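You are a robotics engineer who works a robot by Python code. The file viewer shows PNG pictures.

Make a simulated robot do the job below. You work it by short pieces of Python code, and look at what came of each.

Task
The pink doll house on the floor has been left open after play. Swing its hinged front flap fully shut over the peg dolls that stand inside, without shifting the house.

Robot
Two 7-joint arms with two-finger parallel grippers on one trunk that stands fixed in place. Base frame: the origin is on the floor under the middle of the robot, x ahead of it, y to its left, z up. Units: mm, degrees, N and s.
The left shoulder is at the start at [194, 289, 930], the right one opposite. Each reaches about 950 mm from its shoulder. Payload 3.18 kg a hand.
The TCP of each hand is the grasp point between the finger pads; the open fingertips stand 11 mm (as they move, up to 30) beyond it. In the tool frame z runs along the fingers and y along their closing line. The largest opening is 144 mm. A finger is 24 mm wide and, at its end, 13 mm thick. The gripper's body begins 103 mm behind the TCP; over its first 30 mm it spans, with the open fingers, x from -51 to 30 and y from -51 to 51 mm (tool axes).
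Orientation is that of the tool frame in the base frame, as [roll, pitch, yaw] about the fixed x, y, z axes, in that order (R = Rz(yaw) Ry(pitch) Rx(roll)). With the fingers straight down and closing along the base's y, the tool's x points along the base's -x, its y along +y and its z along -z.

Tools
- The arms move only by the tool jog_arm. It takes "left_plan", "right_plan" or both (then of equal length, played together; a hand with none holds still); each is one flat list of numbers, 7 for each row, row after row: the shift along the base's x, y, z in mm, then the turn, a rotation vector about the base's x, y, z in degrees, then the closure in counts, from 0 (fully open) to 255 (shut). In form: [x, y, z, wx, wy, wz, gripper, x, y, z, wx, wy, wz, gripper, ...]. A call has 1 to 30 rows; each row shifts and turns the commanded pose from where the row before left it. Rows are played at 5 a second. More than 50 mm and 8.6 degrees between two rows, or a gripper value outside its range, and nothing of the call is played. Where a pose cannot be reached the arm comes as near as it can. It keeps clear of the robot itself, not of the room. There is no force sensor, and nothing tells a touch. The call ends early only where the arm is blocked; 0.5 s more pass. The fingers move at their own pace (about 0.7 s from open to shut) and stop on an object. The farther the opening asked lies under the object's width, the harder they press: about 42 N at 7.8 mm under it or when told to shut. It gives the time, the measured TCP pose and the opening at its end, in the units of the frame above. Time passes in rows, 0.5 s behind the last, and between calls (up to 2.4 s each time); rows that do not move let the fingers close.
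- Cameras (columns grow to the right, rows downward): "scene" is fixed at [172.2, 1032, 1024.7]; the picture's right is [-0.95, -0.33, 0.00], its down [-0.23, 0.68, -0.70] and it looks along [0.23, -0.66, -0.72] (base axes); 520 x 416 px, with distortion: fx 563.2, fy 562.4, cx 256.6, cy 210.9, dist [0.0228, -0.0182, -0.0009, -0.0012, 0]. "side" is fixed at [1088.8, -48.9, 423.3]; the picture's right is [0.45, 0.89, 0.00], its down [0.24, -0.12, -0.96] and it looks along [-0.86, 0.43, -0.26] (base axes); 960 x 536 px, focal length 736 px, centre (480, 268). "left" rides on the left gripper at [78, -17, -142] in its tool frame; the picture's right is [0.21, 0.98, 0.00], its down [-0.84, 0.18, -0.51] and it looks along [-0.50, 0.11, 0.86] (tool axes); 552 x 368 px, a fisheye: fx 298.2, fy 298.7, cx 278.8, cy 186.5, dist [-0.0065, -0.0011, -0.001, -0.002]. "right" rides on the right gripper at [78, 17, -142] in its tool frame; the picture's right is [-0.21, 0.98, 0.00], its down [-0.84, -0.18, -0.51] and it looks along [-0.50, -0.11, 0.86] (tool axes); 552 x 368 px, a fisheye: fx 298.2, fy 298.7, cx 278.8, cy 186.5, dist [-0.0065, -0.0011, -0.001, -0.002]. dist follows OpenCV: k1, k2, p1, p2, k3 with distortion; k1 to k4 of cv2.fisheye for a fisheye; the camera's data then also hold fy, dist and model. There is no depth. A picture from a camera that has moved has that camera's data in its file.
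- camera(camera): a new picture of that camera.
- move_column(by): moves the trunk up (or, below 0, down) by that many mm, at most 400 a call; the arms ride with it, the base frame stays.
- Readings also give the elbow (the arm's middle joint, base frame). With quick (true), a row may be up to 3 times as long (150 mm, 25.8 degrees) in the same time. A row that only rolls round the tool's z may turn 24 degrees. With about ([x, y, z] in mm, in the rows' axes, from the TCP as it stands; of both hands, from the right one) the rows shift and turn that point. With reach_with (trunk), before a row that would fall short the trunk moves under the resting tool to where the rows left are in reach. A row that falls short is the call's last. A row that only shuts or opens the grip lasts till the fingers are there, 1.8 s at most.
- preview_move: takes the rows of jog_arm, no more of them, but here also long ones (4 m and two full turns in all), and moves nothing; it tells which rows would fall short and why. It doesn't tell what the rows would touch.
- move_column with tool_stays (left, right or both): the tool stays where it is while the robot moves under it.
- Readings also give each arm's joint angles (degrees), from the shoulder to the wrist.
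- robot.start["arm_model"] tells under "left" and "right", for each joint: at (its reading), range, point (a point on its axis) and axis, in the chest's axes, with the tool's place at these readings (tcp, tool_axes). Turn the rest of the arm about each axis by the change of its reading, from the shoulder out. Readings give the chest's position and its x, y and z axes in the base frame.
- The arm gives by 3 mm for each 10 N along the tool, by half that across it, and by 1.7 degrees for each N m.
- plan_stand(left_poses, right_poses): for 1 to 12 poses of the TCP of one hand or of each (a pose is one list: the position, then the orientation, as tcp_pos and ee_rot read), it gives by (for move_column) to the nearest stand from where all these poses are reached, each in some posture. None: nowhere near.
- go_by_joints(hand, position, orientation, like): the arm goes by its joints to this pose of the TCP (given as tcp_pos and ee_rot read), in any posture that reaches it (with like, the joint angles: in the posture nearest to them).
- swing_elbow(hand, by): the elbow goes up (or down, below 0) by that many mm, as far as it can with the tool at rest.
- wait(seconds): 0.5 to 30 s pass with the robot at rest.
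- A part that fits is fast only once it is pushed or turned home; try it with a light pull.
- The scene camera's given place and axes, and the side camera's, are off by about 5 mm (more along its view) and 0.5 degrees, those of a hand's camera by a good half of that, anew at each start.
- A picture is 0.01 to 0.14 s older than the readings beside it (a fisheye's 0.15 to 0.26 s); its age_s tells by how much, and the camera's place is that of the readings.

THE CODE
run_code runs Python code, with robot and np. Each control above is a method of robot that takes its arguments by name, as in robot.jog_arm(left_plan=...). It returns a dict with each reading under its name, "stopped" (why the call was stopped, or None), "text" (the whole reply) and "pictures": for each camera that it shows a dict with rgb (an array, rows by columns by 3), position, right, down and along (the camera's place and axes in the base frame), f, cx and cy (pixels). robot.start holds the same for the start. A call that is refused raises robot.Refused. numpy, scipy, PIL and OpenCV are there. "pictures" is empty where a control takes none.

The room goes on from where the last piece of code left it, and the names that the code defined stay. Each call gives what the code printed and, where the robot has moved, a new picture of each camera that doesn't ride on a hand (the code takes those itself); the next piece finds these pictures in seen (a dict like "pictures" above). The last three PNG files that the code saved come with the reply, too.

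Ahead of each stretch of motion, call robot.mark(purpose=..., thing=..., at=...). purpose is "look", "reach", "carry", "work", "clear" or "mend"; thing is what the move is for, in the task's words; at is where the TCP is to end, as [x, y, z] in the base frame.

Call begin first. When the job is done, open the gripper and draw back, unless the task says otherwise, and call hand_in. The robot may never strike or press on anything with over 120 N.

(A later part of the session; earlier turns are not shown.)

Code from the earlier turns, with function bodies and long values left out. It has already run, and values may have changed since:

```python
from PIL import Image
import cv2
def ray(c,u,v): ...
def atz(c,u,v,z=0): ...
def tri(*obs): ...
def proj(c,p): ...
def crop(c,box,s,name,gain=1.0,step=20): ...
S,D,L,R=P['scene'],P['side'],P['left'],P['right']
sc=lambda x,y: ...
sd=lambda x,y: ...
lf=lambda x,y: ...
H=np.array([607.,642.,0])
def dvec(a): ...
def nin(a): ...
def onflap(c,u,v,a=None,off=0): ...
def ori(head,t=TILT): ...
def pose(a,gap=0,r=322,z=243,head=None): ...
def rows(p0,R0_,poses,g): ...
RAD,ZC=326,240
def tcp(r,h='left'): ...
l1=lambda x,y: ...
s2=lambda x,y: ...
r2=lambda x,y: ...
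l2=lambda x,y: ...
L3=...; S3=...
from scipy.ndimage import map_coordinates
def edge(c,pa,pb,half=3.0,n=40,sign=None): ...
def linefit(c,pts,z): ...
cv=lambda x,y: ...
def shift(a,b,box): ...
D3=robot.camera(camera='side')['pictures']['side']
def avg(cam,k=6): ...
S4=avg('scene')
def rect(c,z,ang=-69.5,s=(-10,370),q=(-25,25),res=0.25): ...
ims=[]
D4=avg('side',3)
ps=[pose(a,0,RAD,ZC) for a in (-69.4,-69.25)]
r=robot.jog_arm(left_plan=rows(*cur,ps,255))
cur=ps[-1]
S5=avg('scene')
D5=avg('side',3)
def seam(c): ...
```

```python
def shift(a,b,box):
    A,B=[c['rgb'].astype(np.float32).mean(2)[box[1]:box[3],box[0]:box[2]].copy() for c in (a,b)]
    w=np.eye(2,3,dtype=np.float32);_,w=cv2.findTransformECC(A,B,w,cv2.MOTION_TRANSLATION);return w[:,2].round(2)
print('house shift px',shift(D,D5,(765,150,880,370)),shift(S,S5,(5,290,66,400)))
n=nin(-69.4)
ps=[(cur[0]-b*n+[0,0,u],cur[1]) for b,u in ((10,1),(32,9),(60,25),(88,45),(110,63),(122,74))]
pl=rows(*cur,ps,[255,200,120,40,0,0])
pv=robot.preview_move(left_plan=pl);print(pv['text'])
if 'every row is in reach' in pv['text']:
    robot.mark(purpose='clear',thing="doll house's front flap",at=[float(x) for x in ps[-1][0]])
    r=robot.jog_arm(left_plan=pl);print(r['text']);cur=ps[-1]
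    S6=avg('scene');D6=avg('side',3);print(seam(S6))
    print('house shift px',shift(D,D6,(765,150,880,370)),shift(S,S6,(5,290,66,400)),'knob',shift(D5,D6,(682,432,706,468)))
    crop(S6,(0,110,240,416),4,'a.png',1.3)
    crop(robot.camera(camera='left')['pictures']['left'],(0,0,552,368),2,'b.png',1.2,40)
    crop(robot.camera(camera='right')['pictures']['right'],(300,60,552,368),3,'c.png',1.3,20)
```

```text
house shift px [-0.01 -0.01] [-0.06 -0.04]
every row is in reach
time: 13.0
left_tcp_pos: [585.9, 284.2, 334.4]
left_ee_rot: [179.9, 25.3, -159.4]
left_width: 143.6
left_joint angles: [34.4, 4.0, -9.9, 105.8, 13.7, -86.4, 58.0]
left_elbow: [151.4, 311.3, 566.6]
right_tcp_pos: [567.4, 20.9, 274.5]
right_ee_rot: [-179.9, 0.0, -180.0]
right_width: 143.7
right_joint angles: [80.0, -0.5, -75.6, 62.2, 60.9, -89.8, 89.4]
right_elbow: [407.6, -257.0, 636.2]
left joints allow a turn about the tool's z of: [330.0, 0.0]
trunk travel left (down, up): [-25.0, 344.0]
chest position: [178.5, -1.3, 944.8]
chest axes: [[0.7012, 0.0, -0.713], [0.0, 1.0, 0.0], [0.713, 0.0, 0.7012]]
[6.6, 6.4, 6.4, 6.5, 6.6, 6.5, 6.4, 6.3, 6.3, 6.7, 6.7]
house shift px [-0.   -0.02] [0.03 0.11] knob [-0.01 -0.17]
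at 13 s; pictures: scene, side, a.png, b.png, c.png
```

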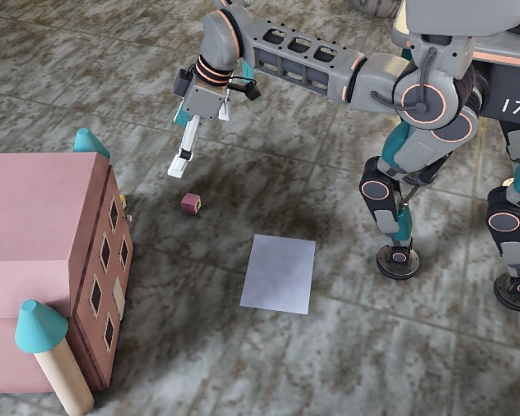

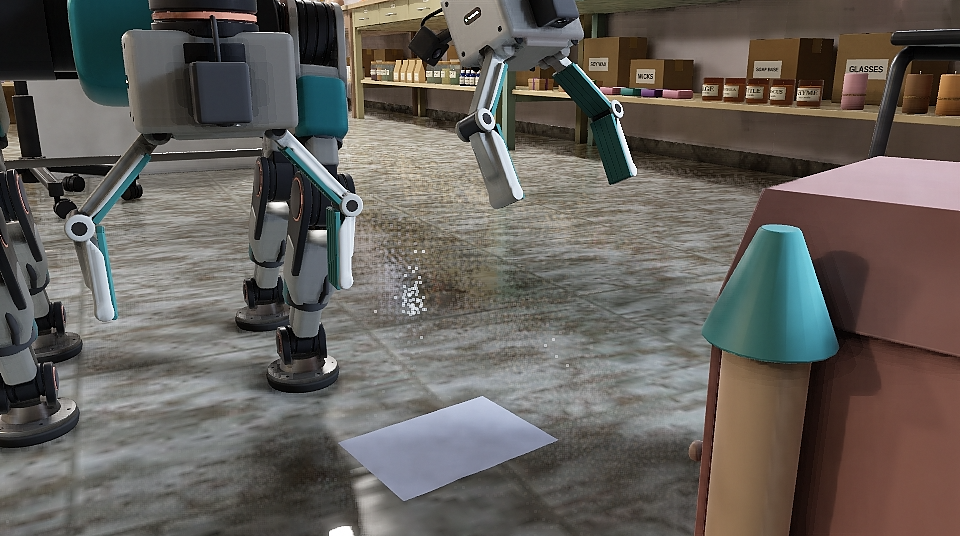

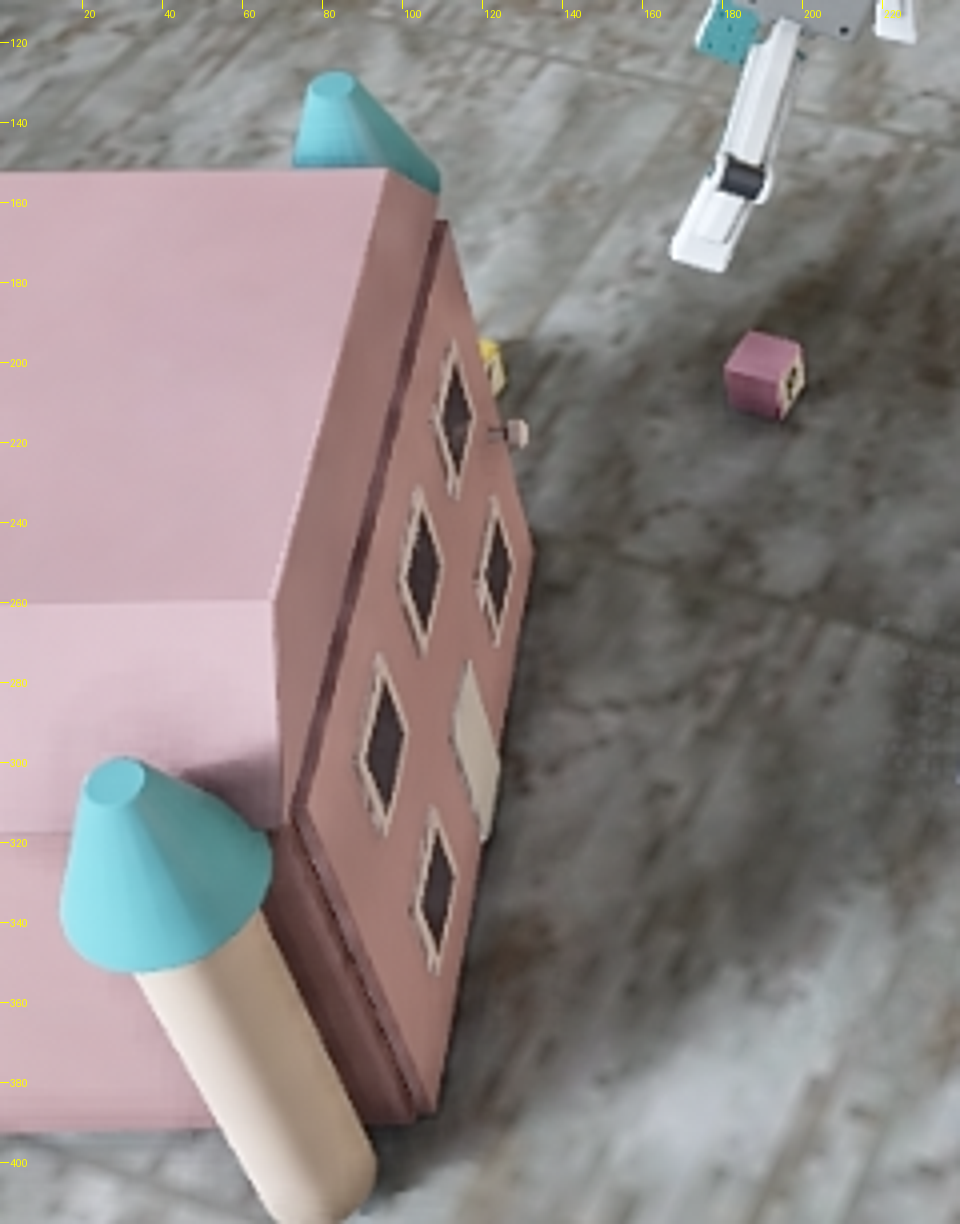

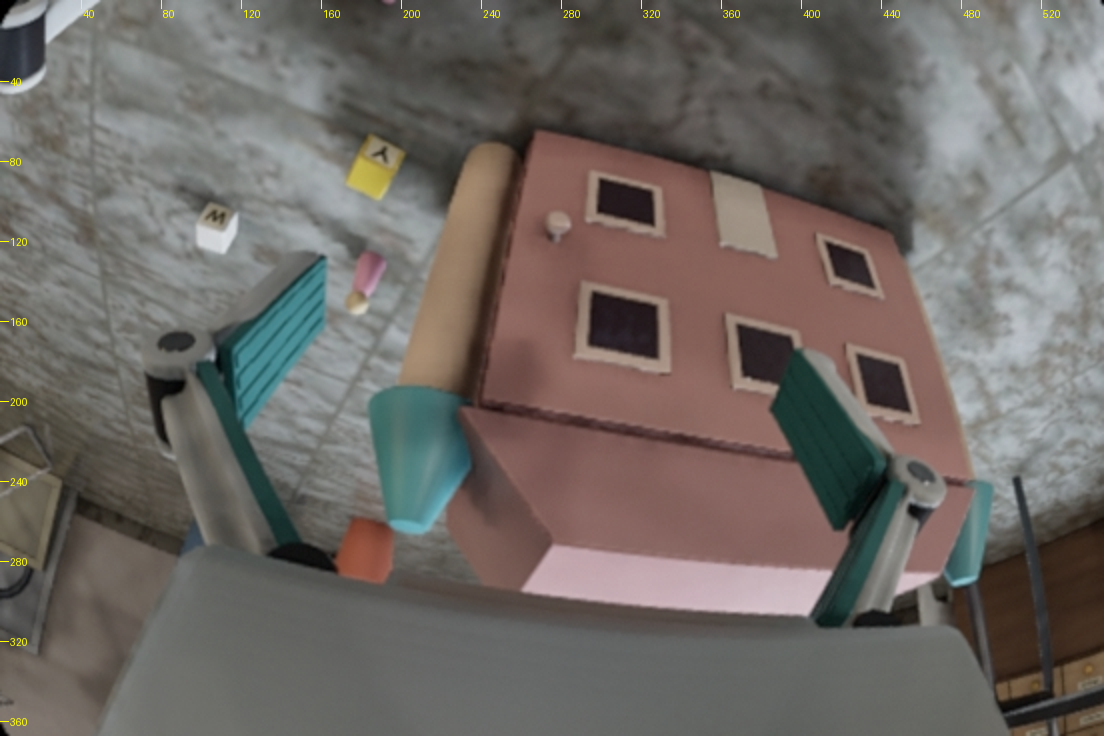

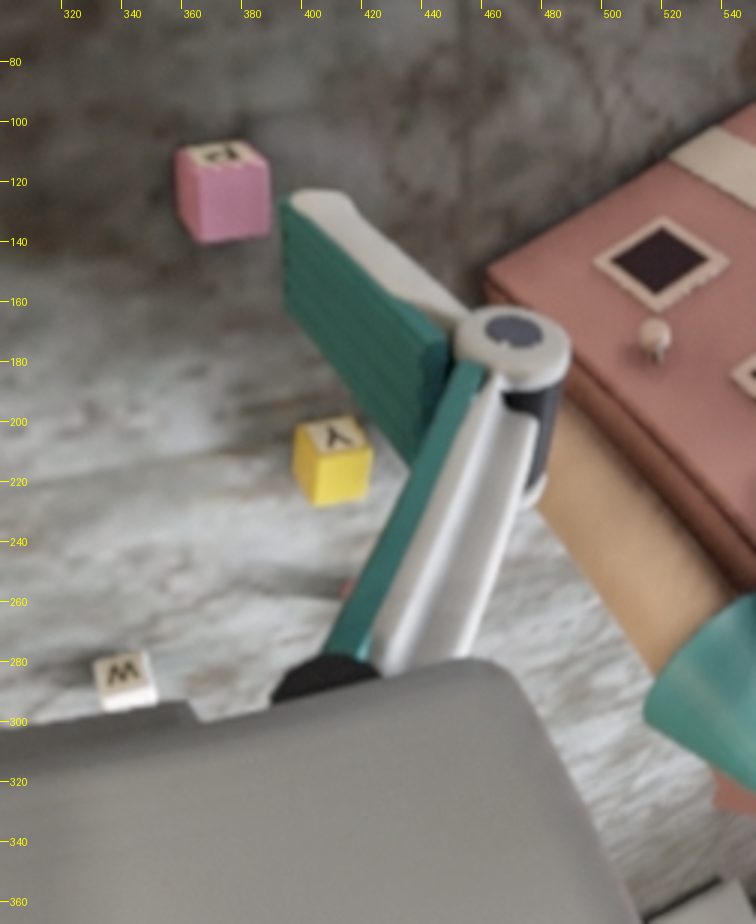

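Request:
hand_in()

```text
Handed in.
```

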